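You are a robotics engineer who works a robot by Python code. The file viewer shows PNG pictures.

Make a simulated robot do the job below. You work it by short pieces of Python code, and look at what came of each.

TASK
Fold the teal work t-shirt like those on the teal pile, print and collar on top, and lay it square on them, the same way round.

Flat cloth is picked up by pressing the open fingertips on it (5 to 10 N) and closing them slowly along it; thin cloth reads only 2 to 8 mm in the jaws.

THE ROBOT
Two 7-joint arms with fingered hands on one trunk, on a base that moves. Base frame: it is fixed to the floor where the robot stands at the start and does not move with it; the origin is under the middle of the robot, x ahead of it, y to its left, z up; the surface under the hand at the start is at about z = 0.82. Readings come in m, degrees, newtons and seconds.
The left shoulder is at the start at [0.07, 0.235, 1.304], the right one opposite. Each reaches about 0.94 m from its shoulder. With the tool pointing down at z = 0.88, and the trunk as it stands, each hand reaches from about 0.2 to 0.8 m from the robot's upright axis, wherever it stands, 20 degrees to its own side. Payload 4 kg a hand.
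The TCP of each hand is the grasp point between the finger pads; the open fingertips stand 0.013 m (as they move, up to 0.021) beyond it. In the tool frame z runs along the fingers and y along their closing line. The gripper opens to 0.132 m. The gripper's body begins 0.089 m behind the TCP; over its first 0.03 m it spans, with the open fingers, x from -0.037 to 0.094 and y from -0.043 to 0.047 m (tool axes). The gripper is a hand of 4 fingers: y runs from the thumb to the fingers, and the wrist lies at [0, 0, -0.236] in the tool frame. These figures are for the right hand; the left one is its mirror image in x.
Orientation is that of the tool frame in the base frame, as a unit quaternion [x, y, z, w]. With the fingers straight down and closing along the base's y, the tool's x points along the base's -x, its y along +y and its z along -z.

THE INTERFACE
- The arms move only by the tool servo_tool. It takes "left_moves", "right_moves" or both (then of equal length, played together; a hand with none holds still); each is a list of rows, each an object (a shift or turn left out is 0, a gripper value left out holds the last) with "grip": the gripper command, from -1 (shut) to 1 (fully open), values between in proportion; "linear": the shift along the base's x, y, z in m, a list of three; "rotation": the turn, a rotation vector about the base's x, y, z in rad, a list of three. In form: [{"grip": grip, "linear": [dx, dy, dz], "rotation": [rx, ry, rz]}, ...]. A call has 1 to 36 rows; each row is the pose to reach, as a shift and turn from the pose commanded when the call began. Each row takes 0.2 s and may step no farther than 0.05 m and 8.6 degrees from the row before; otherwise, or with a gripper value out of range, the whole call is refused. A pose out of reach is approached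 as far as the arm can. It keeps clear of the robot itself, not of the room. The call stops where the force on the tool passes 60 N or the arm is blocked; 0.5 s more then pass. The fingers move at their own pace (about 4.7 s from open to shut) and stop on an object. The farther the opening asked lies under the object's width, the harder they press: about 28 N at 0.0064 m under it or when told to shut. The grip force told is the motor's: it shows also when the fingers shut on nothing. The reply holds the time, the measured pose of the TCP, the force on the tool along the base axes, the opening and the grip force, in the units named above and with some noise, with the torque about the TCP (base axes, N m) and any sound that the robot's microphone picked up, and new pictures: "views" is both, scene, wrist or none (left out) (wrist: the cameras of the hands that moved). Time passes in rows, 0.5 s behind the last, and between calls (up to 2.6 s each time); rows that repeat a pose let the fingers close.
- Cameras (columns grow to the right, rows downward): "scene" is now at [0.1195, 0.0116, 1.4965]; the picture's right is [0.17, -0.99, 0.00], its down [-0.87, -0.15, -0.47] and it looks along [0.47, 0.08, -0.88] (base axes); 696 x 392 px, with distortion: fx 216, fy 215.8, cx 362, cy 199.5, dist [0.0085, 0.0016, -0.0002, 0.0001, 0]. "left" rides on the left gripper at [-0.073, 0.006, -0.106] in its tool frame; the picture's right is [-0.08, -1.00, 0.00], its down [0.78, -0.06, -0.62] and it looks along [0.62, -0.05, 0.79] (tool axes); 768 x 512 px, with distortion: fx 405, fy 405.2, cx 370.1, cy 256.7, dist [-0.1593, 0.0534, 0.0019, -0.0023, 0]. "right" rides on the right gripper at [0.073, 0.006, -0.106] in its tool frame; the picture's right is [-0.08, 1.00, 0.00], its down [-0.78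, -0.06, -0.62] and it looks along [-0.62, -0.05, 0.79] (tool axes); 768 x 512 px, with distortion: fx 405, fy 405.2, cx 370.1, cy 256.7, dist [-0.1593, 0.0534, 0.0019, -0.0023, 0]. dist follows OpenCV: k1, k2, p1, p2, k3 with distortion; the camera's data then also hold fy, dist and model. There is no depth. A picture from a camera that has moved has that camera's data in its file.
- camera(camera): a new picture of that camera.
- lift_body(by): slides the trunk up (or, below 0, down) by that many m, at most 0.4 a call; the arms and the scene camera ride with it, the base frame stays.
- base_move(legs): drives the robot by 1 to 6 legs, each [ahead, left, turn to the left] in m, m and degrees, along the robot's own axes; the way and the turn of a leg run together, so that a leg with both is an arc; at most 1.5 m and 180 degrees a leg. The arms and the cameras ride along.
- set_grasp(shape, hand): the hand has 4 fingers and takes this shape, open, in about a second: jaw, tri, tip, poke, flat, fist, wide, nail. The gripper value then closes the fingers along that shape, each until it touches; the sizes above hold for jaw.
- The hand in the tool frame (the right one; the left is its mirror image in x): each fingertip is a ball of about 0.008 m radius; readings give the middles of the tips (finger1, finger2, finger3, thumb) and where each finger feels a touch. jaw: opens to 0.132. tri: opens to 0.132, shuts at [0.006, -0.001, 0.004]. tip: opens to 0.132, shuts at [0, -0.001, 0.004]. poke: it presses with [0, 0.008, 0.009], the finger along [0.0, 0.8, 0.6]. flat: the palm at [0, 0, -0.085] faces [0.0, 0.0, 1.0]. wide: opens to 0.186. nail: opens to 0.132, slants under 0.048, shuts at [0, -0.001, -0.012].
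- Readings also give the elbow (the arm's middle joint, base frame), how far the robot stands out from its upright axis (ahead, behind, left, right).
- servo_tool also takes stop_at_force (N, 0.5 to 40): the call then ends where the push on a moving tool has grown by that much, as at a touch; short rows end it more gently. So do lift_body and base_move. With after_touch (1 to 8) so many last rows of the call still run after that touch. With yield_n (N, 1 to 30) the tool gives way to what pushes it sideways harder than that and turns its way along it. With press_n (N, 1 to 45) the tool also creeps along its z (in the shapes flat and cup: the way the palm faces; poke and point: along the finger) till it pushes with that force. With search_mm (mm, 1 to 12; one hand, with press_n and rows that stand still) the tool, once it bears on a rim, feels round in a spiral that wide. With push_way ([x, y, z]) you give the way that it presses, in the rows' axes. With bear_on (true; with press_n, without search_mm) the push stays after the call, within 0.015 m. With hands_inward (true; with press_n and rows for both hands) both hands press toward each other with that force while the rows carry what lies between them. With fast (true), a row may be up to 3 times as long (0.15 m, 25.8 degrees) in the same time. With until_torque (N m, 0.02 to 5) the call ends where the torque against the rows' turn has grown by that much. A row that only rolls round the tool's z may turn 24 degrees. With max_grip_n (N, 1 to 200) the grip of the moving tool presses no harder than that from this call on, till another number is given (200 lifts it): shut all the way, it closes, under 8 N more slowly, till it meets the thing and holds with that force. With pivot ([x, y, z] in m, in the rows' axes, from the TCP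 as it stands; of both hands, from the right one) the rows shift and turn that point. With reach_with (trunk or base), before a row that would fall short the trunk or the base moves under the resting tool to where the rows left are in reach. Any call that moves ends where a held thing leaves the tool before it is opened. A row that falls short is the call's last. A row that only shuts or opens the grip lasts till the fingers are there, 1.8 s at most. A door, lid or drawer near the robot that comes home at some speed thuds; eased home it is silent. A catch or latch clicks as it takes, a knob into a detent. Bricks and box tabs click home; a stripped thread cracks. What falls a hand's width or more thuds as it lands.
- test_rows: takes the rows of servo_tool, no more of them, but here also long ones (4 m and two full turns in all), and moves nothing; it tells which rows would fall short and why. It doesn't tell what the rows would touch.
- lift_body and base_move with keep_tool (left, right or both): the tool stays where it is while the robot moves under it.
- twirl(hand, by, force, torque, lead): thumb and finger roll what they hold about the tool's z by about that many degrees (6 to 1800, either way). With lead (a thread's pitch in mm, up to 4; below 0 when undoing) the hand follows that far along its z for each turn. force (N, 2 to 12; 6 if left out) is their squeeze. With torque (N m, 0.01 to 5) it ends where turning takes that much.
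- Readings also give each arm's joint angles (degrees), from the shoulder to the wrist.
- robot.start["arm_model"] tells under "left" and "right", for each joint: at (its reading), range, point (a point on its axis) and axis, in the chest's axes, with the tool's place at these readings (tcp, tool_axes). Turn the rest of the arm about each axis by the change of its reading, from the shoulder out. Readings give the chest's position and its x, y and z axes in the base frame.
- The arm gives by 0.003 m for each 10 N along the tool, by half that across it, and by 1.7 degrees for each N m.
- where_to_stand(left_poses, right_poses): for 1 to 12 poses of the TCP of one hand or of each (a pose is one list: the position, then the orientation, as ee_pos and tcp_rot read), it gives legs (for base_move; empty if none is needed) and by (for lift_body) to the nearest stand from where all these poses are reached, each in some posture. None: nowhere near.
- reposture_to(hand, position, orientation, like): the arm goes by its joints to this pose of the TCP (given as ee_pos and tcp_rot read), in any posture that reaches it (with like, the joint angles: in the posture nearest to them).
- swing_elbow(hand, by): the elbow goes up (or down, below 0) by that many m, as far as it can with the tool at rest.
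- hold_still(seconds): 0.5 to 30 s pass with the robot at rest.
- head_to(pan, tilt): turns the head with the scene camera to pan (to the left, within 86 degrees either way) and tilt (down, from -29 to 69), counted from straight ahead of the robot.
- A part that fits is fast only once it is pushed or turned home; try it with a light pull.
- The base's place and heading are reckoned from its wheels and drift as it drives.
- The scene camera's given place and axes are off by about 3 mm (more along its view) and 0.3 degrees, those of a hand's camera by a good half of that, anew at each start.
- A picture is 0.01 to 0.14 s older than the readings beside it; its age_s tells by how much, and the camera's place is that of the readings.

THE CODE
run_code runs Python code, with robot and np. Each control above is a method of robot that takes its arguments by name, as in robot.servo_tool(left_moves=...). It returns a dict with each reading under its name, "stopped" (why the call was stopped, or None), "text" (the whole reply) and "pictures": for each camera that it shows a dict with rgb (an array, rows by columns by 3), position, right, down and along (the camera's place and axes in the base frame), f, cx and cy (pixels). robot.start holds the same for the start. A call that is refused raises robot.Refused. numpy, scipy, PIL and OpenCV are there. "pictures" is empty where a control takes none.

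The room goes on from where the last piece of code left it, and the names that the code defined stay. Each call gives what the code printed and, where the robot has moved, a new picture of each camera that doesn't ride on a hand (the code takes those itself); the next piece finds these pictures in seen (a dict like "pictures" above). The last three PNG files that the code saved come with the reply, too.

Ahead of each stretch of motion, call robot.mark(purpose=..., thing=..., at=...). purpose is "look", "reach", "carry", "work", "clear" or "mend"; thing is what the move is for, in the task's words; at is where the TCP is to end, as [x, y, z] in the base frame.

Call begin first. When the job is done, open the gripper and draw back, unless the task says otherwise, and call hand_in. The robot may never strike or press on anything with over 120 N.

Request:
begin()

```text
The code runs in /workdir/runs/start0.
time_s: 0.0
left_ee_pos: [0.4961, 0.2559, 1.1092]
left_tcp_rot: [0.004, 1.0, -0.001, -0.003]
left_contact_force: [0.0, 0.0, 0.0]
left_ft_torque: [0.0, 0.0, 0.0]
left_width: 0.1319
left_finger_force: 0.1
left_shape: jaw
left_fingertips: [[-0.0231, 0.0738, 0.0048], [0.0, 0.0735, 0.0048], [0.0228, 0.0741, 0.0046], [-0.0002, -0.0758, 0.004]]
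left_joint angles: [132.9, 42.3, -127.1, 111.7, -73.3, 26.2, -117.4]
left_elbow: [0.284, 0.4511, 1.4768]
right_ee_pos: [0.5469, -0.1209, 1.1218]
right_tcp_rot: [-0.002, 1.0, 0.002, 0.002]
right_contact_force: [0.0, 0.0, 0.0]
right_ft_torque: [0.0, 0.0, 0.0]
right_width: 0.1319
right_finger_force: 0.0
right_shape: jaw
right_fingertips: [[0.0233, 0.0741, 0.0046], [0.0001, 0.0738, 0.0047], [-0.023, 0.0745, 0.0047], [0.0001, -0.0754, 0.0035]]
right_joint angles: [127.1, 21.2, -121.2, 97.0, -69.4, 31.6, 72.0]
right_elbow: [0.3459, -0.336, 1.4929]
trunk travel left (down, up): [-0.784, 0.156]
robot x, y, heading: [0.001, 0.0032, 0.2]
stands out: [0.6, 0.29, 0.53, 0.42]
chest position: [0.0047, 0.0009, 1.3042]
chest axes: [[1.0, 0.0, -0.0037], [0.0, 1.0, -0.0006], [0.0037, 0.0006, 1.0]]
head pan, tilt: [9.5, 61.5]
at 0 s; pictures: scene
```

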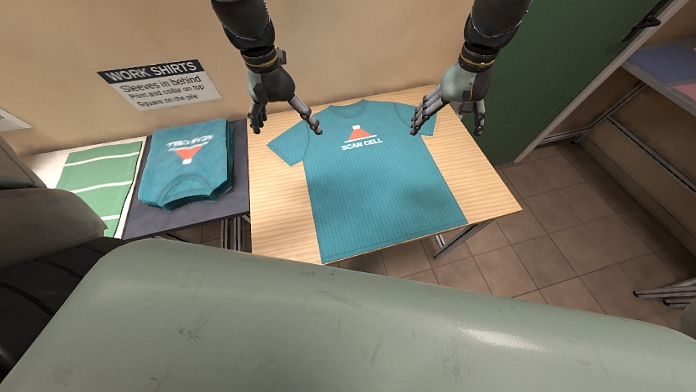

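```python
import numpy as np, cv2
from PIL import Image
print(robot.start.keys())
print({k:(v if k!='rgb' else v.shape) for k,v in robot.start['pictures']['scene'].items()})
print(robot.start['arm_model'])
r=robot.camera(camera='scene')
p=r['pictures']['scene']
Image.fromarray(p['rgb']).resize((696*2,392*2),Image.LANCZOS).save('s.png')
for c in ['left','right']:
    r=robot.camera(camera=c)
    q=r['pictures'][c]
    print({k:(v if k!='rgb' else v.shape) for k,v in q.items()})
    Image.fromarray(q['rgb']).save(c+'.png')
```

```text
dict_keys(['stopped', 'text', 'time_s', 'left_ee_pos', 'left_tcp_rot', 'left_contact_force', 'left_ft_torque', 'left_width', 'left_finger_force', 'left_shape', 'left_fingertips', 'left_joint angles', 'left_elbow', 'right_ee_pos', 'right_tcp_rot', 'right_contact_force', 'right_ft_torque', 'right_width', 'right_finger_force', 'right_shape', 'right_fingertips', 'right_joint angles', 'right_elbow', 'trunk travel left (down, up)', 'robot x, y, heading', 'stands out', 'chest position', 'chest axes', 'head pan, tilt', 'pictures', 'arm_model'])
{'position': array([0.1195, 0.0116, 1.4965]), 'right': array([ 0.1656, -0.9862,  0.    ]), 'down': array([-0.8687, -0.1459, -0.4733]), 'along': array([ 0.4668,  0.0784, -0.8809]), 'f': 216.0, 'cx': 362.0, 'cy': 199.5, 'fy': 215.8, 'dist': array([ 0.0085,  0.0016, -0.0002,  0.0001,  0.    ]), 'model': 'radial', 'age_s': 0.019, 'rgb': (392, 696, 3)}
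{'left': {'at': [132.88, 42.25, -127.12, 111.72, -73.27, 26.19, -117.39], 'range': [[-66.0, 170.0], [-23.0, 147.0], [-147.0, 147.0], [2.0, 144.0], [-84.0, 84.0], [-115.0, 115.0], [-172.0, 172.0]], 'point': [[0.0652, 0.1615, 0.0006], [0.0652, 0.2347, 0.0007], [0.1215, 0.3048, 0.0534], [0.2782, 0.4496, 0.1741], [0.4564, 0.2391, 0.116], [0.4875, 0.2547, 0.0457], [0.4876, 0.2547, -0.0093]], 'axis': [[0.0, -1.0, -0.0006], [-0.6831, -0.0004, 0.7303], [-0.5406, -0.6721, -0.5061], [0.2484, 0.4472, -0.8592], [-0.7997, -0.4059, -0.4424], [-0.452, 0.892, -0.0014], [-0.0018, 0.0007, 1.0]], 'slides': [False, False, False, False, False, False, False], 'tcp': [0.4879, 0.2545, -0.1907], 'tool_axes': [[-1.0, 0.0089, -0.0018], [0.0089, 1.0, -0.0007], [0.0018, -0.0007, -1.0]]}, 'right': {'at': [127.05, 21.21, -121.16, 97.02, -69.36, 31.63, 72.05], 'range': [[-66.0, 170.0], [-23.0, 147.0], [-147.0, 147.0], [2.0, 144.0], [-84.0, 84.0], [-115.0, 115.0], [-172.0, 172.0]], 'point': [[0.0652, -0.1631, 0.0004], [0.0652, -0.2363, 0.0004], [0.1425, -0.2741, 0.0592], [0.3405, -0.3371, 0.1893], [0.496, -0.111, 0.1245], [0.5359, -0.1233, 0.0581], [0.5366, -0.123, 0.0031]], 'axis': [[0.0, -1.0, -0.0006], [0.6055, 0.0005, -0.7959], [0.7419, -0.3622, 0.5642], [-0.3691, 0.4819, 0.7947], [0.8048, -0.262, 0.5327], [0.3049, 0.9524, 0.0078], [0.0116, 0.0045, -0.9999]], 'slides': [False, False, False, False, False, False, False], 'tcp': [0.5387, -0.1222, -0.1782], 'tool_axes': [[-0.9999, -0.0035, -0.0116], [-0.0035, 1.0, 0.0044], [0.0116, 0.0045, -0.9999]]}}
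{'position': array([0.5701, 0.262 , 1.2154]), 'right': array([ 0.0693, -0.9976,  0.0014]), 'down': array([-0.7822, -0.0534,  0.6208]), 'along': array([-0.6192, -0.0441, -0.784 ]), 'f': 405.0, 'cx': 370.1, 'cy': 256.7, 'fy': 405.2, 'dist': array([-0.1593,  0.0534,  0.0019, -0.0023,  0.    ]), 'model': 'radial', 'age_s': 0.018, 'rgb': (512, 768, 3)}
{'position': array([ 0.4733, -0.1154,  1.2282]), 'right': array([0.0733, 0.9973, 0.0039]), 'down': array([ 0.7823, -0.0599,  0.6201]), 'along': array([ 0.6186, -0.0425, -0.7846]), 'f': 405.0, 'cx': 370.1, 'cy': 256.7, 'fy': 405.2, 'dist': array([-0.1593,  0.0534,  0.0019, -0.0023,  0.    ]), 'model': 'radial', 'age_s': 0.029, 'rgb': (512, 768, 3)}
at 0 s; pictures: s.png, left.png, right.png
```

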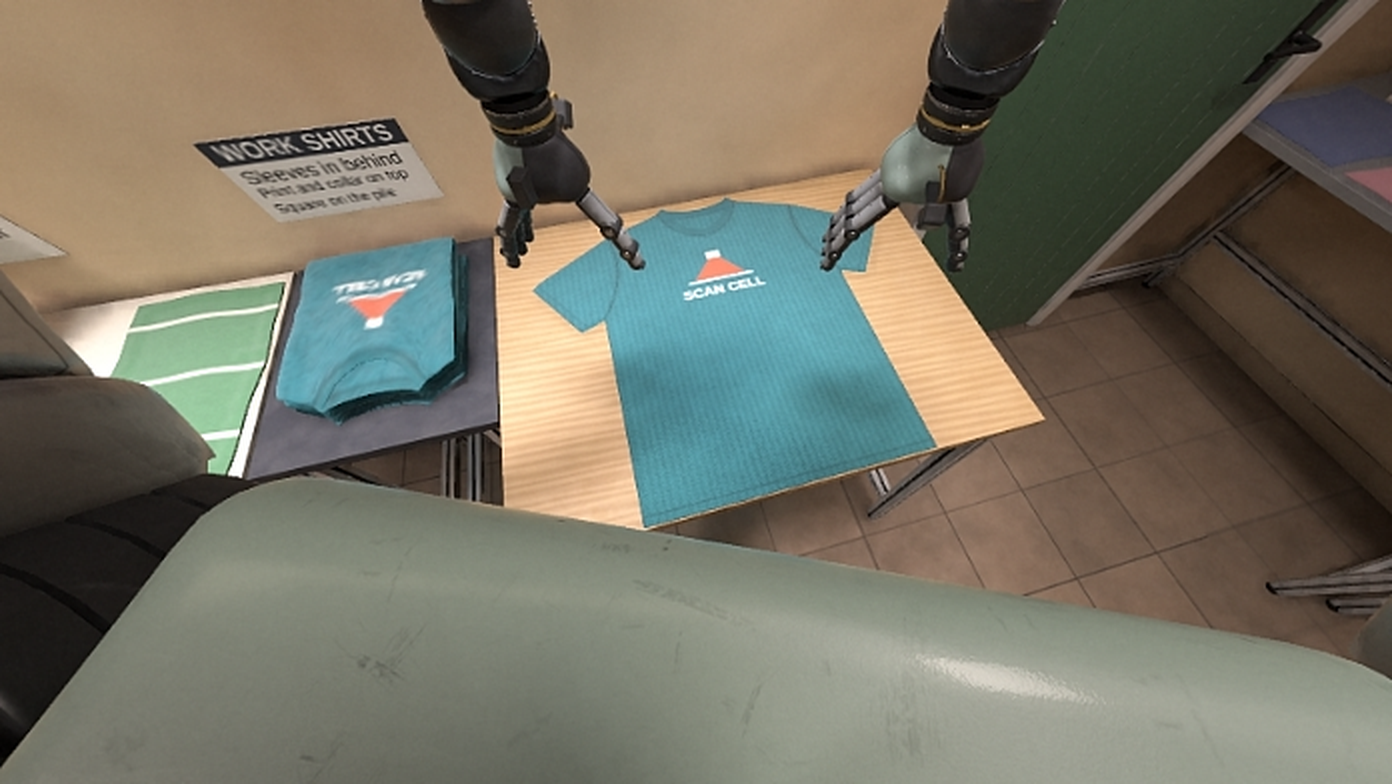

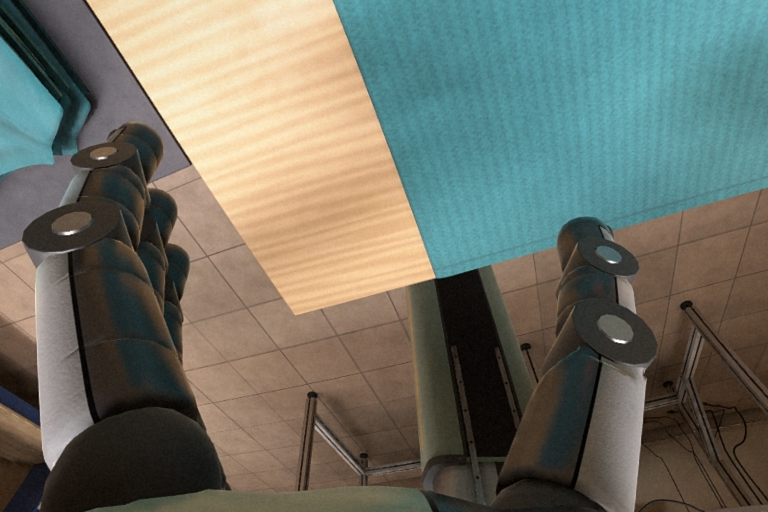

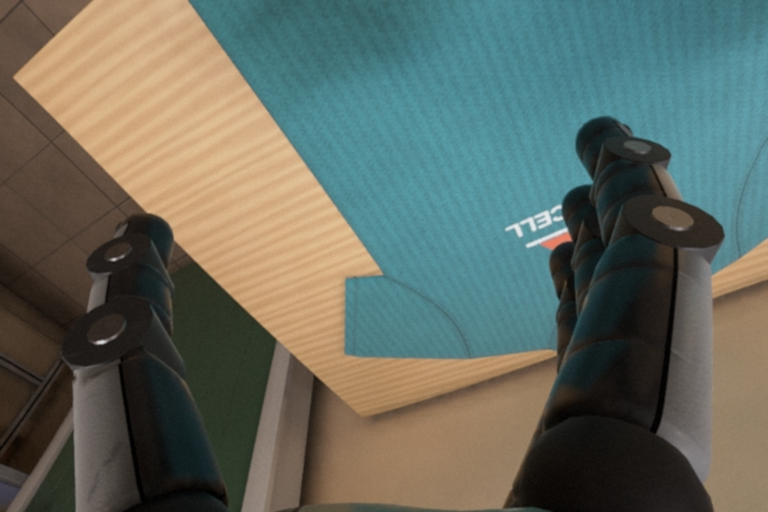

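```python
def proj(p,P):
    P=np.asarray(P,float); d=P-p['position']
    x=d@p['right']; y=d@p['down']; z=d@p['along']
    zz=np.where(z>1e-3,z,1e-3)
    x=x/zz; y=y/zz
    k1,k2,p1,p2,k3=p['dist']; r2=x*x+y*y
    rad=1+k1*r2+k2*r2**2+k3*r2**3
    xd=x*rad+2*p1*x*y+p2*(r2+2*x*x); yd=y*rad+p1*(r2+2*y*y)+2*p2*x*y
    u=p['f']*xd+p['cx']; v=p.get('fy',p['f'])*yd+p['cy']
    u=np.where(z>1e-3,u,-1000)
    return np.stack([u,v],-1)
def ray(p,uv):
    K=np.array([[p['f'],0,p['cx']],[0,p.get('fy',p['f']),p['cy']],[0,0,1]])
    n=cv2.undistortPointsIter(np.array([[uv]],float),K,np.array(p['dist']),None,None,(3,50,1e-9))[0,0]
    d=n[0]*p['right']+n[1]*p['down']+p['along']
    return d/np.linalg.norm(d)
def back(p,uv,z=0.82):
    d=ray(p,uv); t=(z-p['position'][2])/d[2]
    return p['position']+t*d
def tri(pl):
    A=np.zeros((3,3));b=np.zeros(3)
    for p,uv in pl:
        d=ray(p,uv);M=np.eye(3)-np.outer(d,d);A+=M;b+=M@p['position']
    X=np.linalg.solve(A,b)
    return X,[np.round(proj(p,X)-uv,1) for p,uv in pl]
def topdown(p,name=None,z=0.82,xr=(0.1,1.2),yr=(-0.7,1.1),res=0.0015,grid=0.1):
    xs=np.arange(xr[1],xr[0],-res); ys=np.arange(yr[1],yr[0],-res)
    X,Y=np.meshgrid(xs,ys,indexing='ij')
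    uv=proj(p,np.stack([X,Y,np.full_like(X,z)],-1)).astype(np.float32)
    im=cv2.remap(p['rgb'],uv[...,0],uv[...,1],cv2.INTER_CUBIC)
    im=np.ascontiguousarray(im)
    if grid:
        ov=im.copy()
        for gx in np.arange(np.ceil(xr[0]/grid)*grid,xr[1],grid):
            r=int(round((xr[1]-gx)/res)); cv2.line(ov,(0,r),(im.shape[1],r),(255,255,0),1); cv2.putText(im,'%.2f'%gx,(2,r-2),0,0.45,(255,255,255),1); cv2.putText(ov,'%.2f'%gx,(2,r-2),0,0.45,(255,255,255),1)
        for gy in np.arange(np.ceil(yr[0]/grid)*grid,yr[1],grid):
            c=int(round((yr[1]-gy)/res)); cv2.line(ov,(c,0),(c,im.shape[0]),(255,255,0),1); cv2.putText(im,'%.2f'%gy,(c+2,12),0,0.45,(255,255,255),1); cv2.putText(ov,'%.2f'%gy,(c+2,12),0,0.45,(255,255,255),1)
        im=cv2.addWeighted(ov,0.35,im,0.65,0)
    if name: Image.fromarray(im).save(name)
    return im
S0=robot.camera(camera='scene')['pictures']['scene']
L0=robot.camera(camera='left')['pictures']['left']
R0=robot.camera(camera='right')['pictures']['right']
topdown(S0,'td.png')
Image.fromarray(S0['rgb'][100:250,100:270]).resize((170*6,150*6),Image.LANCZOS).save('pile.png')
print(tri([(S0,(1045/2,420/2)),(R0,(14,77))]))
print(tri([(S0,(644/2,527/2)),(L0,(436,279))]))
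print(tri([(S0,(866/2,271/2)),(R0,(346,277))]))
```

```text
(array([ 0.52929894, -0.48169432,  0.82149435]), [array([ 0.6, -0.2]), array([ 1.8, -1. ])])
(array([0.23594689, 0.1537825 , 0.83059358]), [array([-0.1,  0. ]), array([ 0.2, -0.1])])
(array([ 0.81848727, -0.17030629,  0.83060077]), [array([0.1, 0.1]), array([0.3, 0.3])])
at 0 s; pictures: td.png, pile.png
```

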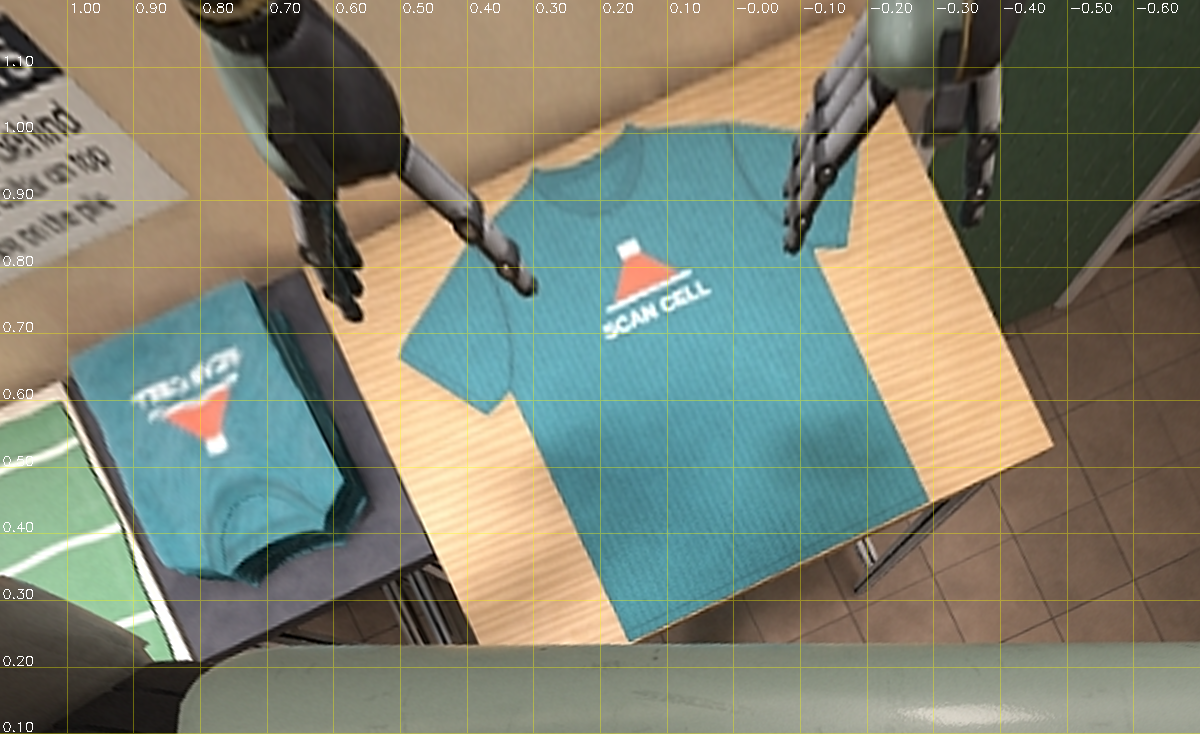

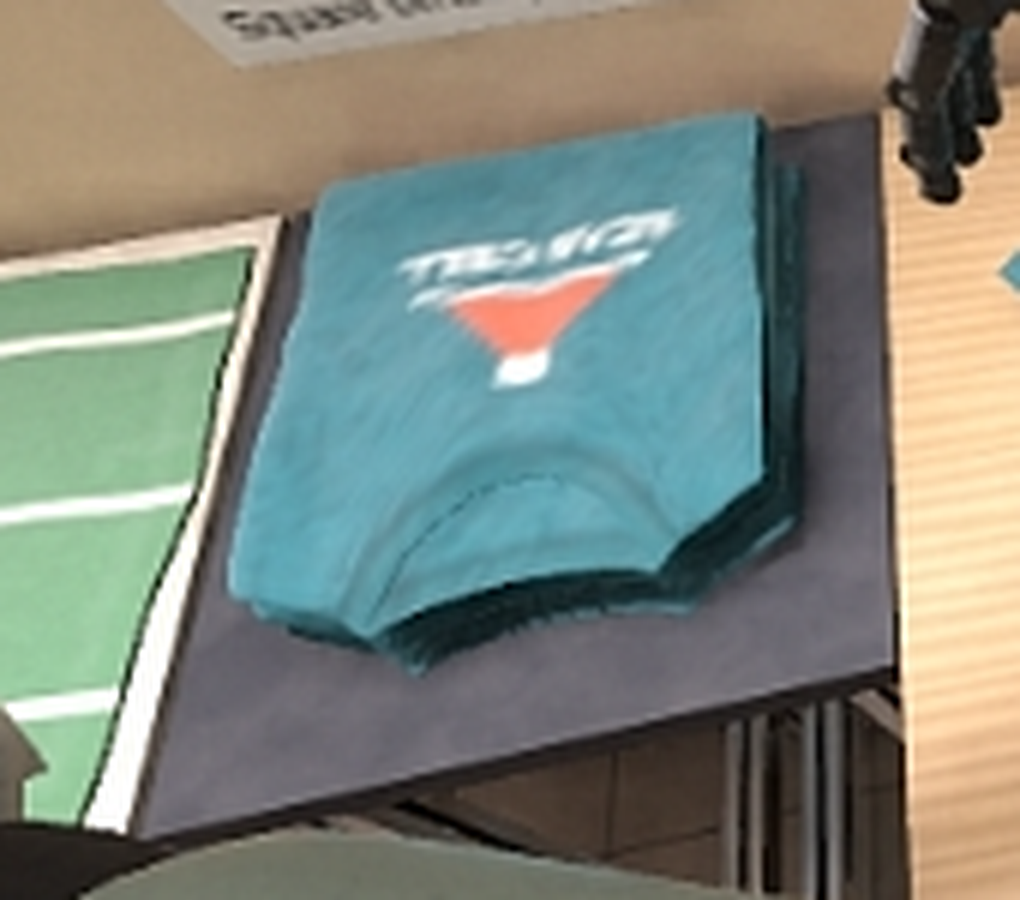

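```python
ZT=0.828
def bp(p,uv,z=ZT): return back(p,uv,z)
c_nl=bp(L0,(296,315)); c_nr=bp(R0,(14,77)); c_fr=bp(R0,(362,416))
print(c_nl,c_nr,c_fr)
t=(c_nl-c_nr)[:2]; t/=np.linalg.norm(t); n=np.array([t[1],-t[0]]); TH=np.arctan2(n[1],n[0]); print(np.degrees(TH))
def ab(P): P=np.asarray(P); return np.array([P[:2]@n,P[:2]@t,P[2]])
def xyz(a,b,z): q=a*n+b*t; return np.array([q[0],q[1],z])
for nm,P in [('nl',c_nl),('nr',c_nr),('fr',c_fr)]: print(nm,ab(P).round(3))
def topab(p,name=None,z=ZT,ar=(0.15,1.1),br=(-0.75,0.8),res=0.00125,grid=0.1):
    As=np.arange(ar[1],ar[0],-res); Bs=np.arange(br[1],br[0],-res)
    A,B=np.meshgrid(As,Bs,indexing='ij')
    X=A*n[0]+B*t[0]; Y=A*n[1]+B*t[1]
    uv=proj(p,np.stack([X,Y,np.full_like(X,z)],-1)).astype(np.float32)
    im=np.ascontiguousarray(cv2.remap(p['rgb'],uv[...,0],uv[...,1],cv2.INTER_CUBIC))
    if grid:
        ov=im.copy()
        for g in np.arange(np.ceil(ar[0]/grid)*grid,ar[1],grid):
            r=int(round((ar[1]-g)/res)); cv2.line(ov,(0,r),(im.shape[1],r),(255,255,0),1)
        for g in np.arange(np.ceil(br[0]/grid)*grid,br[1],grid):
            c=int(round((br[1]-g)/res)); cv2.line(ov,(c,0),(c,im.shape[0]),(255,255,0),1)
        im=cv2.addWeighted(ov,0.3,im,0.7,0)
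        for g in np.arange(np.ceil(ar[0]/grid)*grid,ar[1],grid):
            r=int(round((ar[1]-g)/res)); cv2.putText(im,'%.2f'%g,(2,r-2),0,0.45,(255,255,255),1)
        for g in np.arange(np.ceil(br[0]/grid)*grid,br[1],grid):
            c=int(round((br[1]-g)/res)); cv2.putText(im,'%.2f'%g,(c+2,12),0,0.45,(255,255,255),1)
    if name: Image.fromarray(im).save(name)
    return im
# average several frames for less grain
def avg(cam,k=6):
    ps=[robot.camera(camera=cam)['pictures'][cam] for _ in range(k)]
    p=dict(ps[-1]); p['rgb']=np.mean([q['rgb'].astype(float) for q in ps],0).round().astype(np.uint8); return p
S0=avg('scene'); L0=avg('left'); R0=avg('right')
topab(S0,'td.png')
Image.fromarray(cv2.convertScaleAbs(L0['rgb'][:260,:260],alpha=1.6)).resize((1040,1040),Image.LANCZOS).save('l1.png')
Image.fromarray(cv2.convertScaleAbs(L0['rgb'][250:,250:],alpha=2.0)).resize((518*2,262*2),Image.LANCZOS).save('l2.png')
for uv in [(424,470),(470,460),(440,470),(497,460)]:
    print(uv,[back(L0,uv,z).round(2) for z in (0.2,0.3,0.4)])
for uv in [(312,395),(687,305),(363,456),(527,346)]:
    print('foot',uv,ab(back(L0,uv,0.0)).round(2))
```

```text
[0.15431211 0.33558207 0.828     ] [ 0.52906678 -0.47823037  0.828     ] [ 1.16964992 -0.1801387   0.828     ]
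24.725724460186093
nl [0.281 0.24  0.828]
nr [ 0.281 -0.656  0.828]
fr [ 0.987 -0.653  0.828]
(424, 470) [array([-1.82, -0.23,  0.2 ]), array([-1.58, -0.18,  0.3 ]), array([-1.35, -0.13,  0.4 ])]
(470, 460) [array([-1.68, -0.47,  0.2 ]), array([-1.46, -0.4 ,  0.3 ]), array([-1.24, -0.33,  0.4 ])]
(440, 470) [array([-1.82, -0.32,  0.2 ]), array([-1.58, -0.27,  0.3 ]), array([-1.35, -0.21,  0.4 ])]
(497, 460) [array([-1.68, -0.64,  0.2 ]), array([-1.46, -0.55,  0.3 ]), array([-1.24, -0.46,  0.4 ])]
foot (312, 395) [-1.05  0.97  0.  ]
foot (687, 305) [-1.07 -0.96  0.  ]
foot (363, 456) [-1.84  0.98  0.  ]
foot (527, 346) [-1.06 -0.18  0.  ]
at 0 s; pictures: td.png, l1.png, l2.png
```

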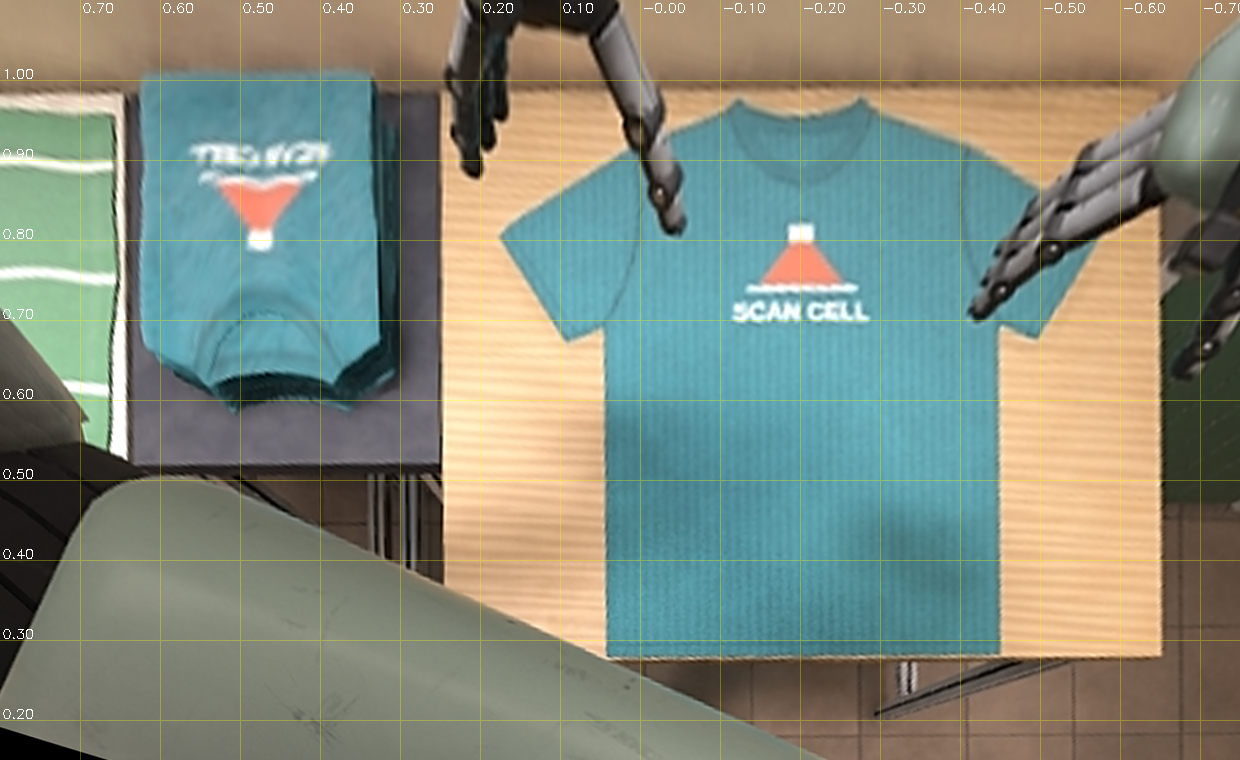

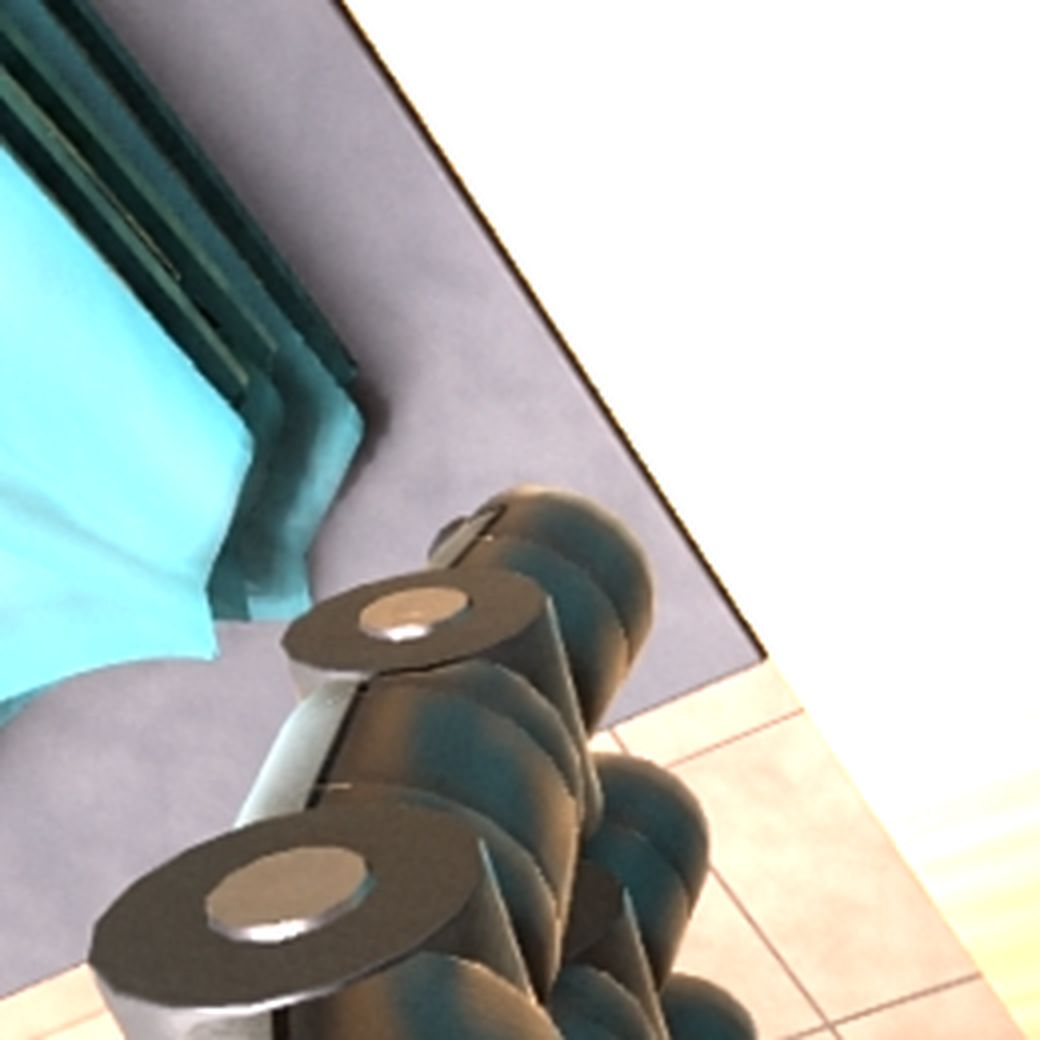

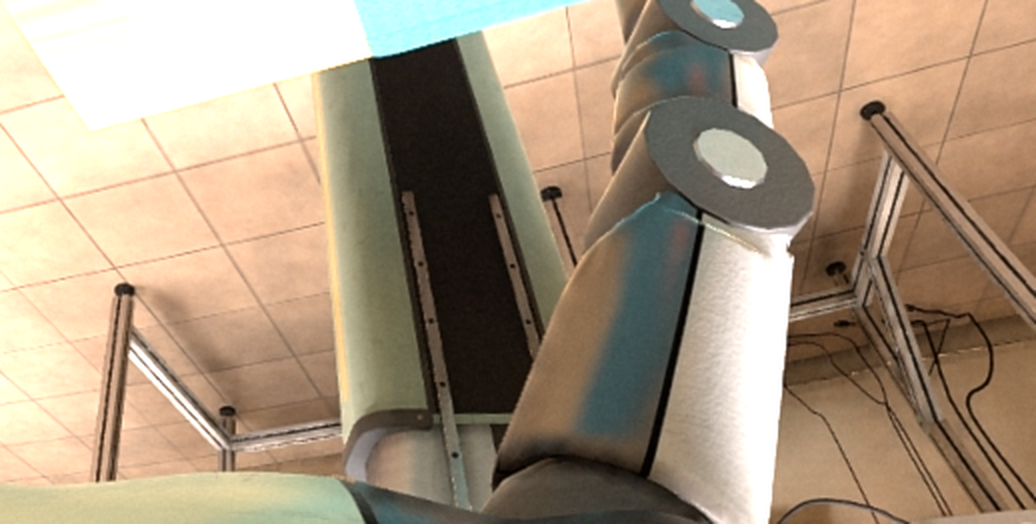

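```python
from scipy.spatial.transform import Rotation as Rot
for a_,b_ in [((63,109.6),(227.1,178.8)),((53.9,163.9),(209.6,194.9))]:
    X,e=tri([(L0,a_),(S0,b_)]); print(ab(X).round(3),e)
X,e=tri([(L0,(191,164.5)),(S0,(249,210.5))]); print('pile table corner',ab(X).round(3),e)
def Rtool(yaw_deg,tilt=(0,0,0)):
    # fingers down; yaw = direction (base frame) of tool y minus 90 deg
    R0_=np.diag([-1.,1,-1])
    return Rot.from_rotvec(tilt)*Rot.from_euler('z',yaw_deg,degrees=True)*Rot.from_matrix(R0_)
def pose(P,R): return list(map(float,P))+list(map(float,R.as_quat()))
THd=np.degrees(TH)
for a_ in (0.85,0.9,0.95,1.0,1.05):
    r=robot.where_to_stand(left_poses=[pose(xyz(a_,-0.09,0.84),Rtool(THd))],right_poses=[pose(xyz(a_,-0.31,0.84),Rtool(THd))])
    print(a_,r['text'])
for b_ in (-0.06,-0.34):
  for a_ in (0.85,0.9):
    r=robot.where_to_stand(left_poses=[pose(xyz(a_,b_,0.84),Rtool(THd))],right_poses=[pose(xyz(0.33,b_,0.84),Rtool(THd))])
    print(b_,a_,r['text'])
```

```text
[0.632 0.295 0.876] [array([-3.7,  0.9]), array([1. , 0.4])]
[0.593 0.36  0.86 ] [array([-2. ,  0.5]), array([0.6, 0.2])]
pile table corner [0.524 0.25  0.82 ] [array([-2.6,  1. ]), array([1. , 0.1])]
0.85 legs: [[0.3, 0.0, 0.0], [0.0, 0.0, 15.0]]
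by: -0.1
0.9 legs: [[0.3, 0.0, 0.0], [0.0, 0.0, 15.0]]
by: -0.2
0.95 legs: [[0.3, 0.0, 0.0], [0.0, 0.0, 15.0]]
by: -0.2
1.0 legs: None
by: None
1.05 legs: None
by: None
-0.06 0.85 legs: [[0.3, -0.075, 0.0]]
by: 0.1
-0.06 0.9 legs: [[0.3, -0.075, 0.0]]
by: 0.1
-0.34 0.85 legs: [[0.225, -0.075, 0.0], [0.0, 0.0, -30.0]]
by: 0.0
-0.34 0.9 legs: [[0.225, -0.075, 0.0], [0.0, 0.0, -30.0]]
by: -0.1
at 0 s; pictures: scene
```

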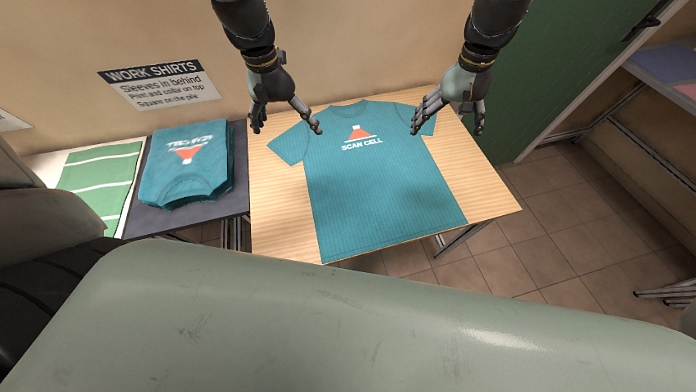

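```python
def backy(p,uv,y=0.003):
    d=ray(p,uv); s=(y-p['position'][1])/d[1]; return p['position']+s*d
for uv in [(457.5,275),(476,346),(489,457)]:
    X=backy(L0,uv); print(uv,X.round(3))
X0=backy(L0,(476,346))[0]
def backx(p,uv,x):
    d=ray(p,uv); s=(x-p['position'][0])/d[0]; return p['position']+s*d
for uv in [(407,286),(420,440),(423,480),(493,267),(530,400),(428,492),(440,490),(300,490)]:
    print(uv,backx(L0,uv,X0).round(3))
AM=robot.start['arm_model']
def fk(side,q):
    m=AM[side]; R=np.eye(3); p=np.zeros(3); pts=[]; axs=[]
    for i in range(7):
        a=np.array(m['axis'][i]); a=a/np.linalg.norm(a); c=np.array(m['point'][i])
        pts.append(R@c+p); axs.append(R@a)
        Ri=Rot.from_rotvec(a*np.radians(q[i]-m['at'][i])).as_matrix()
        p=p+R@(c-Ri@c); R=R@Ri
    return R@np.array(m['tcp'])+p, R@np.array(m['tool_axes']).T, np.array(pts), np.array(axs)
for s in ('left','right'):
    for el in (2,20,60):
        q=np.array(AM[s]['at']); q[3]=el
        P,R,pts,ax=fk(s,q); w=P+R@np.array([0,0,-0.236]); print(s,el,np.linalg.norm(w-pts[1]).round(3), np.linalg.norm(w-pts[5]).round(3))
Image.fromarray(cv2.convertScaleAbs(L0['rgb'][380:,100:650],alpha=2.0)).resize((550*2,132*2),Image.LANCZOS).save('l2.png')
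```

```text
(457.5, 275) [-0.058  0.003  0.474]
(476, 346) [-0.054  0.003  0.698]
(489, 457) [-0.112  0.003  0.902]
(407, 286) [-0.054  0.132  0.527]
(420, 440) [-0.054  0.136  0.9  ]
(423, 480) [-0.054  0.137  0.966]
(493, 267) [-0.054 -0.095  0.44 ]
(530, 400) [-0.054 -0.076  0.822]
(428, 492) [-0.054  0.131  0.984]
(440, 490) [-0.054  0.112  0.981]
(300, 490) [-0.054  0.321  0.986]
left 2 0.656 0.0
left 20 0.656 0.0
left 60 0.6 0.0
right 2 0.66 0.0
right 20 0.66 0.0
right 60 0.604 0.0
at 0 s; pictures: l2.png
```

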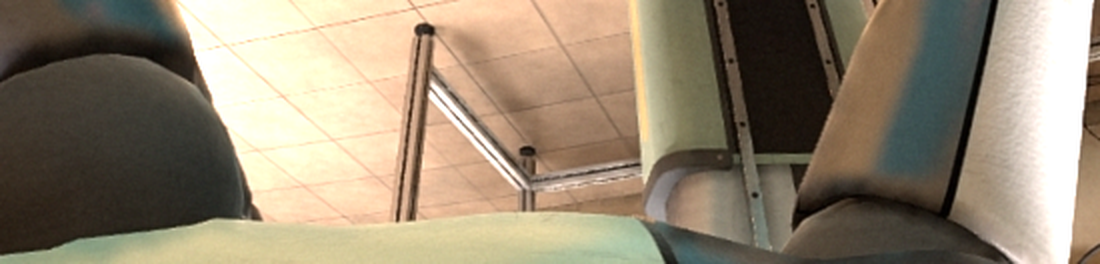

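```python
Image.fromarray(cv2.convertScaleAbs(S0['rgb'][190:300,400:560],alpha=2.2)).resize((160*7,110*7),Image.LANCZOS).save('leg.png')
Image.fromarray(cv2.convertScaleAbs(S0['rgb'][190:270,130:290],alpha=2.2)).resize((160*7,80*7),Image.LANCZOS).save('leg2.png')
print('foot',ab(back(S0,(436,258),0.0)).round(3))
def showstand(r):
    if r.get('legs') is None: return None
    x,y,h=0.001,0.003,np.radians(0.2)
    for l in r['legs']:
        x+=l[0]*np.cos(h)-l[1]*np.sin(h); y+=l[0]*np.sin(h)+l[1]*np.cos(h); h+=np.radians(l[2])
    return ab([x,y,0])[:2].round(3), round(np.degrees(h-TH),1), r['by']
for af in (0.86,0.89):
  for yl in (0,180):
    for yr in (0,180):
        r=robot.where_to_stand(right_poses=[pose(xyz(af,-0.062,0.84),Rtool(THd+yr))],left_poses=[pose(xyz(0.33,-0.062,0.84),Rtool(THd+yl))])
        print(af,yl,yr,showstand(r))
r=robot.where_to_stand(left_poses=[pose(xyz(0.93,0.55,0.9),Rtool(THd))],right_poses=[pose(xyz(0.93,0.33,0.9),Rtool(THd))]); print('pile',showstand(r))
r=robot.where_to_stand(left_poses=[pose(xyz(0.62,0.55,0.9),Rtool(THd))],right_poses=[pose(xyz(0.62,0.33,0.9),Rtool(THd))]); print('pile',showstand(r))
```

```text
foot [ 0.317 -0.62   0.   ]
0.86 0 0 (array([ 0.176, -0.159]), np.float64(65.5), 0.0)
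0.86 0 180 (array([ 0.176, -0.159]), np.float64(65.5), 0.0)
0.86 180 0 (array([ 0.176, -0.159]), np.float64(65.5), 0.0)
0.86 180 180 (array([ 0.176, -0.159]), np.float64(65.5), 0.0)
0.89 0 0 (array([ 0.176, -0.159]), np.float64(65.5), 0.0)
0.89 0 180 (array([ 0.176, -0.159]), np.float64(65.5), 0.0)
0.89 180 0 (array([ 0.176, -0.159]), np.float64(65.5), 0.0)
0.89 180 180 (array([ 0.176, -0.159]), np.float64(65.5), 0.0)
pile None
pile (array([0.152, 0.511]), np.float64(-24.5), 0.0)
at 0 s; pictures: scene, leg.png, leg2.png
```

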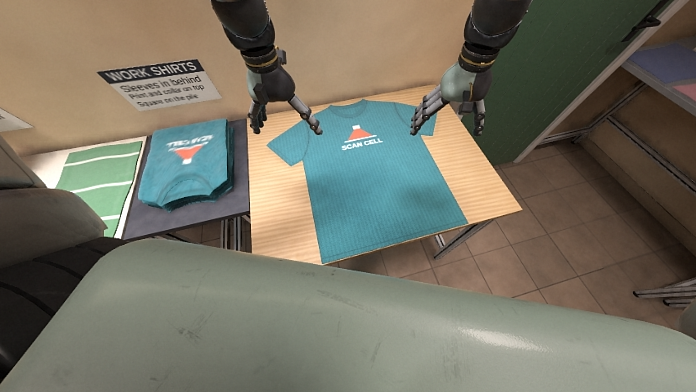

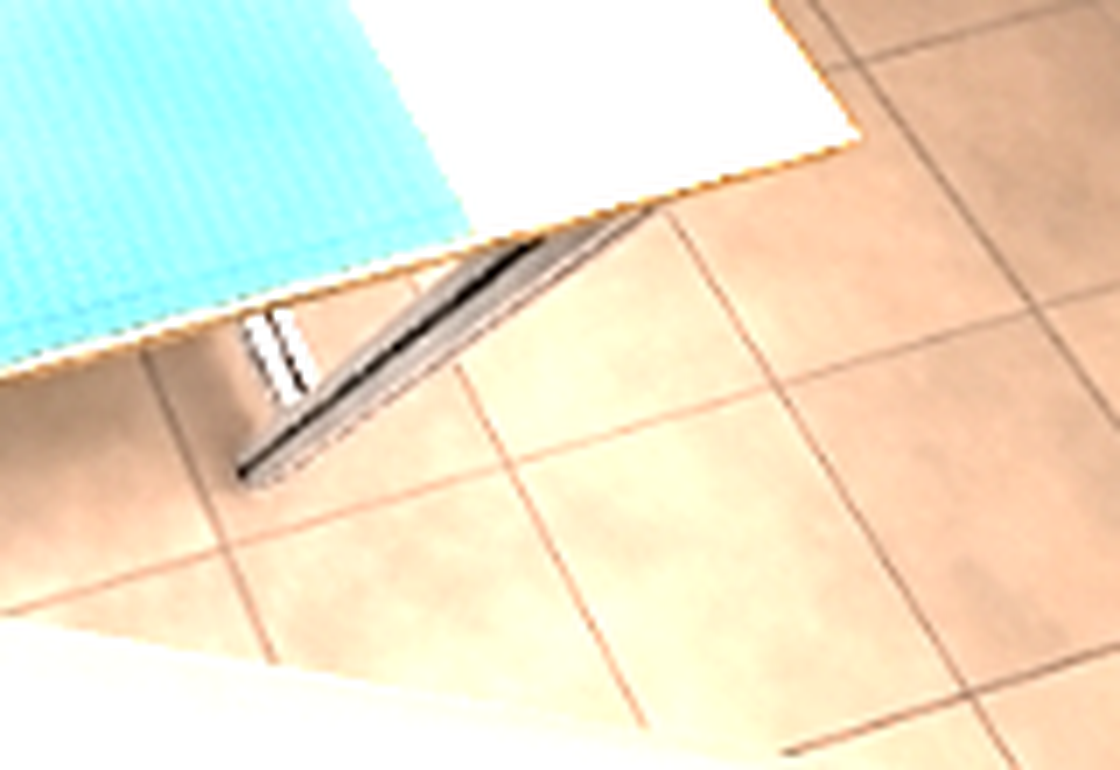

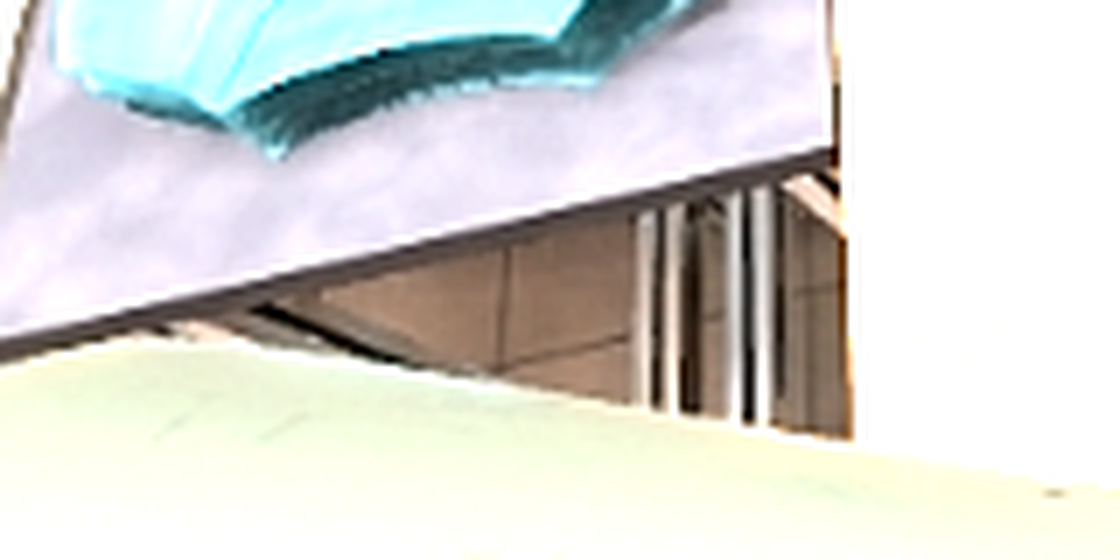

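```python
from scipy.optimize import least_squares
def ik(side,P,R,q0,wprev=0.02):
    rg=np.array(AM[side]['range']); mid=rg.mean(1); half=(rg[:,1]-rg[:,0])/2
    q0=np.clip(q0,rg[:,0]+0.5,rg[:,1]-0.5)
    def f(q):
        p,Rm,_,_=fk(side,q)
        e=Rot.from_matrix(Rm@R.T).as_rotvec()
        return np.concatenate([(p-P)*100,e*30,wprev*np.radians(q-q0)*5,0.12*((q-mid)/half)**4])
    s=least_squares(f,q0,bounds=(rg[:,0],rg[:,1]),max_nfev=60,x_scale=30)
    p,Rm,pts,_=fk(side,s.x)
    return s.x,np.linalg.norm(p-P),np.degrees(np.linalg.norm(Rot.from_matrix(Rm@R.T).as_rotvec())),pts
# table-frame helpers: orientation given in table axes (a,b,z)
RT=Rot.from_euler('z',TH)
def Rab(yaw,pitch=0,roll=0):
    # yaw 0: tool y along +b ; pitch>0: fingers lean to +a ; roll>0: fingers lean to +b
    return Rot.from_euler('x',roll,degrees=True)*Rot.from_euler('y',-pitch,degrees=True)*Rtool(yaw)
def chk(side,stand,seq,q0,verbose=True):
    a0,b0,h,zc=stand; Rb=Rot.from_euler('z',h,degrees=True); q=np.array(q0,float); rg=np.array(AM[side]['range'])
    for (P,R) in seq:
        Pc=Rb.inv().apply(np.array(P)-np.array([a0,b0,zc]))-np.array([0.004,0,0]); Rc=(Rb.inv()*R).as_matrix()
        for _ in range(2): q,e,er,pts=ik(side,Pc,Rc,q)
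        if verbose: print(side[0],np.round(P,2),'rel',Pc.round(2),'err %.3f %.1f'%(e,er),q.round(0),'margin %.0f'%np.min(np.minimum(q-rg[:,0],rg[:,1]-q)),'elb',pts[3].round(2))
    return q
qL0=np.array(AM['left']['at']); qR0=np.array(AM['right']['at'])
for st in [(0.15,-0.22,55,1.254),(0.13,-0.22,50,1.254),(0.16,-0.22,50,1.304),(0.17,-0.2,60,1.304)]:
    print(st)
    qr=qR0.copy(); qr[6]-=125; ql=qL0.copy(); ql[6]+=125
    chk('right',st,[((0.88,-0.062,0.84),Rab(180)),((0.90,-0.062,0.84),Rab(180))],qr)
    chk('left',st,[((0.33,-0.062,0.84),Rab(180)),((0.33,-0.062,0.95),Rab(180))],ql)
print('lay')
for st in [(0.02,-0.2,0,1.304),(0.05,-0.2,0,1.354)]:
    qr=qR0.copy(); qr[6]-=90
    chk('right',st,[((0.72,-0.48,1.39),Rab(90,50)),((0.88,-0.48,1.37),Rab(90,65)),((0.75,-0.48,1.27),Rab(90,55)),((0.6,-0.48,1.14),Rab(90,50)),((0.45,-0.48,0.98),Rab(90,45)),((0.34,-0.48,0.85),Rab(90,45)),((0.30,-0.48,0.9),Rab(90,35))],qr)
```

```text
(0.15, -0.22, 55, 1.254)
r [ 0.88 -0.06  0.84] rel [ 0.54 -0.51 -0.41] err 0.000 0.0 [  96.   56. -122.   71.  -66.   12. -109.] margin 18 elb [ 0.28 -0.51  0.01]
r [ 0.9  -0.06  0.84] rel [ 0.56 -0.52 -0.41] err 0.000 0.0 [  93.   55. -118.   64.  -68.   12. -114.] margin 16 elb [ 0.29 -0.5  -0.  ]
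l [ 0.33 -0.06  0.84] rel [ 0.23 -0.06 -0.41] err 0.000 0.0 [  95.  -12. -114.  123.  -66.   -9.   77.] margin 11 elb [0.4  0.13 0.02]
l [ 0.33 -0.06  0.95] rel [ 0.23 -0.06 -0.3 ] err 0.000 0.0 [ 115.   -9. -103.  131.  -62.    8.   84.] margin 13 elb [0.37 0.15 0.14]
(0.13, -0.22, 50, 1.254)
r [ 0.88 -0.06  0.84] rel [ 0.6  -0.47 -0.41] err 0.000 0.0 [  94.   45. -124.   59.  -64.   18. -112.] margin 20 elb [ 0.33 -0.46  0.  ]
r [ 0.9  -0.06  0.84] rel [ 0.61 -0.49 -0.41] err 0.000 0.0 [  91.   42. -121.   50.  -67.   19. -119.] margin 17 elb [ 0.34 -0.45 -0.01]
l [ 0.33 -0.06  0.84] rel [ 0.25 -0.05 -0.41] err 0.000 0.0 [  95.  -10. -115.  122.  -65.   -8.   79.] margin 13 elb [0.4  0.15 0.02]
l [ 0.33 -0.06  0.95] rel [ 0.25 -0.05 -0.3 ] err 0.000 0.0 [ 115.   -7. -104.  130.  -61.    9.   86.] margin 14 elb [0.38 0.16 0.14]
(0.16, -0.22, 50, 1.304)
r [ 0.88 -0.06  0.84] rel [ 0.58 -0.45 -0.46] err 0.000 0.0 [  88.   46. -120.   64.  -61.   12. -109.] margin 23 elb [ 0.32 -0.47 -0.02]
r [ 0.9  -0.06  0.84] rel [ 0.59 -0.47 -0.46] err 0.000 0.0 [  85.   44. -115.   56.  -64.   12. -115.] margin 20 elb [ 0.33 -0.46 -0.04]
l [ 0.33 -0.06  0.84] rel [ 0.23 -0.03 -0.46] err 0.000 0.0 [  86.   -8. -120.  122.  -67.  -18.   77.] margin 15 elb [ 0.4   0.16 -0.04]
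l [ 0.33 -0.06  0.95] rel [ 0.23 -0.03 -0.35] err 0.000 0.0 [ 106.   -8. -109.  133.  -64.   -2.   88.] margin 11 elb [0.39 0.16 0.09]
(0.17, -0.2, 60, 1.304)
r [ 0.88 -0.06  0.84] rel [ 0.47 -0.55 -0.46] err 0.000 0.0 [  88.   68. -117.   79.  -61.    5. -108.] margin 23 elb [ 0.22 -0.55 -0.02]
r [ 0.9  -0.06  0.84] rel [ 0.48 -0.56 -0.46] err 0.000 0.0 [  83.   67. -110.   73.  -64.    5. -113.] margin 20 elb [ 0.22 -0.55 -0.03]
l [ 0.33 -0.06  0.84] rel [ 0.2  -0.07 -0.46] err 0.000 0.0 [  83.  -16. -117.  117.  -70.  -17.   72.] margin 7 elb [ 0.39  0.11 -0.05]
l [ 0.33 -0.06  0.95] rel [ 0.2  -0.07 -0.35] err 0.000 0.0 [ 105.  -16. -105.  129.  -66.   -1.   83.] margin 7 elb [0.38 0.11 0.08]
lay
r [ 0.72 -0.48  1.39] rel [ 0.7  -0.28  0.09] err 0.000 0.0 [ 141.   43. -113.   91.  -67.    0.  -42.] margin 17 elb [ 0.25 -0.45  0.21]
r [ 0.88 -0.48  1.37] rel [ 0.86 -0.28  0.07] err 0.000 0.0 [ 119.   36. -104.   68.  -47.  -14.  -60.] margin 37 elb [ 0.33 -0.42  0.14]
r [ 0.75 -0.48  1.27] rel [ 0.73 -0.28 -0.03] err 0.000 0.0 [ 119.   51. -102.  100.  -60.  -21.  -45.] margin 24 elb [ 0.28 -0.49  0.11]
r [ 0.6  -0.48  1.14] rel [ 0.58 -0.28 -0.16] err 0.000 0.0 [ 114.   66. -106.  132.  -66.  -34.  -30.] margin 12 elb [ 0.22 -0.54  0.06]
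r [ 0.45 -0.48  0.98] rel [ 0.43 -0.28 -0.32] err 0.020 0.7 [-11.  33.  13. 144. -84. -61. -76.] margin 0 elb [ 0.04 -0.43 -0.29]
r [ 0.34 -0.48  0.85] rel [ 0.32 -0.28 -0.45] err 0.000 0.0 [ -56.    7.    9.  140.  -10.  -38. -165.] margin 4 elb [-0.2  -0.28 -0.22]
r [ 0.3  -0.48  0.9 ] rel [ 0.28 -0.28 -0.4 ] err 0.042 2.9 [ -32.  -23.   51.  144.  -81.  -49. -145.] margin 0 elb [-0.09 -0.12 -0.29]
r [ 0.72 -0.48  1.39] rel [ 0.67 -0.28  0.04] err 0.000 0.0 [ 139.   49. -113.  104.  -68.   -6.  -37.] margin 16 elb [ 0.24 -0.48  0.18]
r [ 0.88 -0.48  1.37] rel [ 0.83 -0.28  0.02] err 0.000 0.0 [ 116.   43. -104.   82.  -45.  -22.  -57.] margin 39 elb [ 0.32 -0.45  0.12]
r [ 0.75 -0.48  1.27] rel [ 0.7  -0.28 -0.08] err 0.000 0.0 [ 114.   56. -101.  110.  -59.  -28.  -43.] margin 25 elb [ 0.27 -0.51  0.08]
r [ 0.6  -0.48  1.14] rel [ 0.55 -0.28 -0.21] err 0.000 0.0 [ 103.   70. -103.  137.  -62.  -43.  -32.] margin 7 elb [ 0.21 -0.55  0.03]
r [ 0.45 -0.48  0.98] rel [ 0.4  -0.28 -0.37] err 0.009 0.3 [  81.   76. -147.  144.   42.  -59. -116.] margin 0 elb [ 0.16 -0.57 -0.04]
r [ 0.34 -0.48  0.85] rel [ 0.29 -0.28 -0.5 ] err 0.000 0.0 [   4.   66. -100.  130.   71.  -37. -145.] margin 13 elb [ 0.07 -0.54 -0.17]
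r [ 0.3  -0.48  0.9 ] rel [ 0.25 -0.28 -0.45] err 0.005 0.3 [  32.   69. -135.  144.   84.  -46. -151.] margin 0 elb [ 0.13 -0.55 -0.14]
at 0 s; pictures: none, as the robot has not moved
```

```python
import time
t0=time.time()
def sweep(side,zc,y,z,pitch,yaw=90,roll=0,x0=0.55):
    rg=np.array(AM[side]['range']); out=[]
    qs=(qR0 if side=='right' else qL0).copy(); qs[6]+=(-yaw if side=='right' else yaw)
    R=Rab(yaw,pitch,roll).as_matrix()
    for _ in range(3): qs,e,er,_p=ik(side,np.array([x0,y,z-zc]),R,qs)
    for d in (-1,1):
        q=qs.copy(); x=x0
        while 0.1<x<1.05:
            qn,e,er,pts=ik(side,np.array([x+d*0.02,y,z-zc]),R,q)
            m=np.minimum(qn-rg[:,0],rg[:,1]-qn)
            if e>0.002 or er>1 or m.min()<4 or qn[3]<22 or np.abs(qn-q).max()>25: break
            q=qn; x+=d*0.02
        out.append(round(x,2))
    return out,q
for zc in (1.25,1.30,1.38):
    print(zc,[(p,sweep('right',zc,-0.28,0.85,p)[0]) for p in (0,20,35,50)])
print(time.time()-t0)
# the robot's own test from where it stands: right hand, turned 90 deg, pitched, drawn toward the body
def rows_to(side,cur,seq,grip=None):
    P0,Rr=cur; out=[]
    for P,R in seq:
        d={'linear':list(map(float,np.array(P)-P0)),'rotation':list(map(float,(R*Rr.inv()).as_rotvec()))}
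        out.append(d)
    return out
cur=(np.array(robot.start['right_ee_pos']),Rot.from_quat(robot.start['right_tcp_rot']))
for p in (25,40):
    seq=[((0.6,-0.28,1.1),Rab(90,p))]+[((x,-0.28,0.86),Rab(90,p)) for x in (0.6,0.5,0.45,0.42,0.39,0.36,0.33,0.3)]
    print(p,robot.test_rows(right_moves=rows_to('right',cur,seq))['text'])
seq=[((0.6,-0.28,1.1),Rab(90,0))]+[((x,-0.28,0.84),Rab(90,0)) for x in (0.6,0.62,0.64,0.66,0.68,0.70,0.72)]
print(robot.test_rows(right_moves=rows_to('right',cur,seq))['text'])
```

```text
1.25 [(0, [0.31, 0.71]), (20, [0.39, 0.79]), (35, [0.43, 0.85]), (50, [0.41, 0.89])]
1.3 [(0, [0.27, 0.69]), (20, [0.35, 0.77]), (35, [0.35, 0.83]), (50, [0.11, 0.87])]
1.38 [(0, [0.11, 0.67]), (20, [0.09, 0.75]), (35, [0.09, 0.79]), (50, [0.09, 0.83])]
11.154195547103882
25 right hand would fall short: row 9 (row 9: joint 4 at its end (1 is at the shoulder); short by 0.021 m and 0.0 degrees; the last pose is in reach with the trunk moved by 0.05 m; with reach_with the robot looks for a place from which the rows are in reach)
right fingertips at the last pose, as now bent (base frame): [[0.234, -0.304, 0.825], [0.234, -0.281, 0.825], [0.234, -0.258, 0.825], [0.368, -0.281, 0.889]]
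40 every row is in reach
right fingertips at the last pose, as now bent (base frame): [[0.245, -0.304, 0.809], [0.245, -0.281, 0.809], [0.245, -0.258, 0.809], [0.359, -0.281, 0.906]]
right hand would fall short: row 8 (row 8: joint 3 at its end (1 is at the shoulder); short by 0.009 m and 0.0 degrees; another posture of the arm reaches the last pose; with reach_with the robot looks for a place from which the rows are in reach)
right fingertips at the last pose, as now bent (base frame): [[0.645, -0.304, 0.836], [0.645, -0.281, 0.836], [0.645, -0.258, 0.836], [0.794, -0.281, 0.837]]
at 0 s; pictures: scene
```

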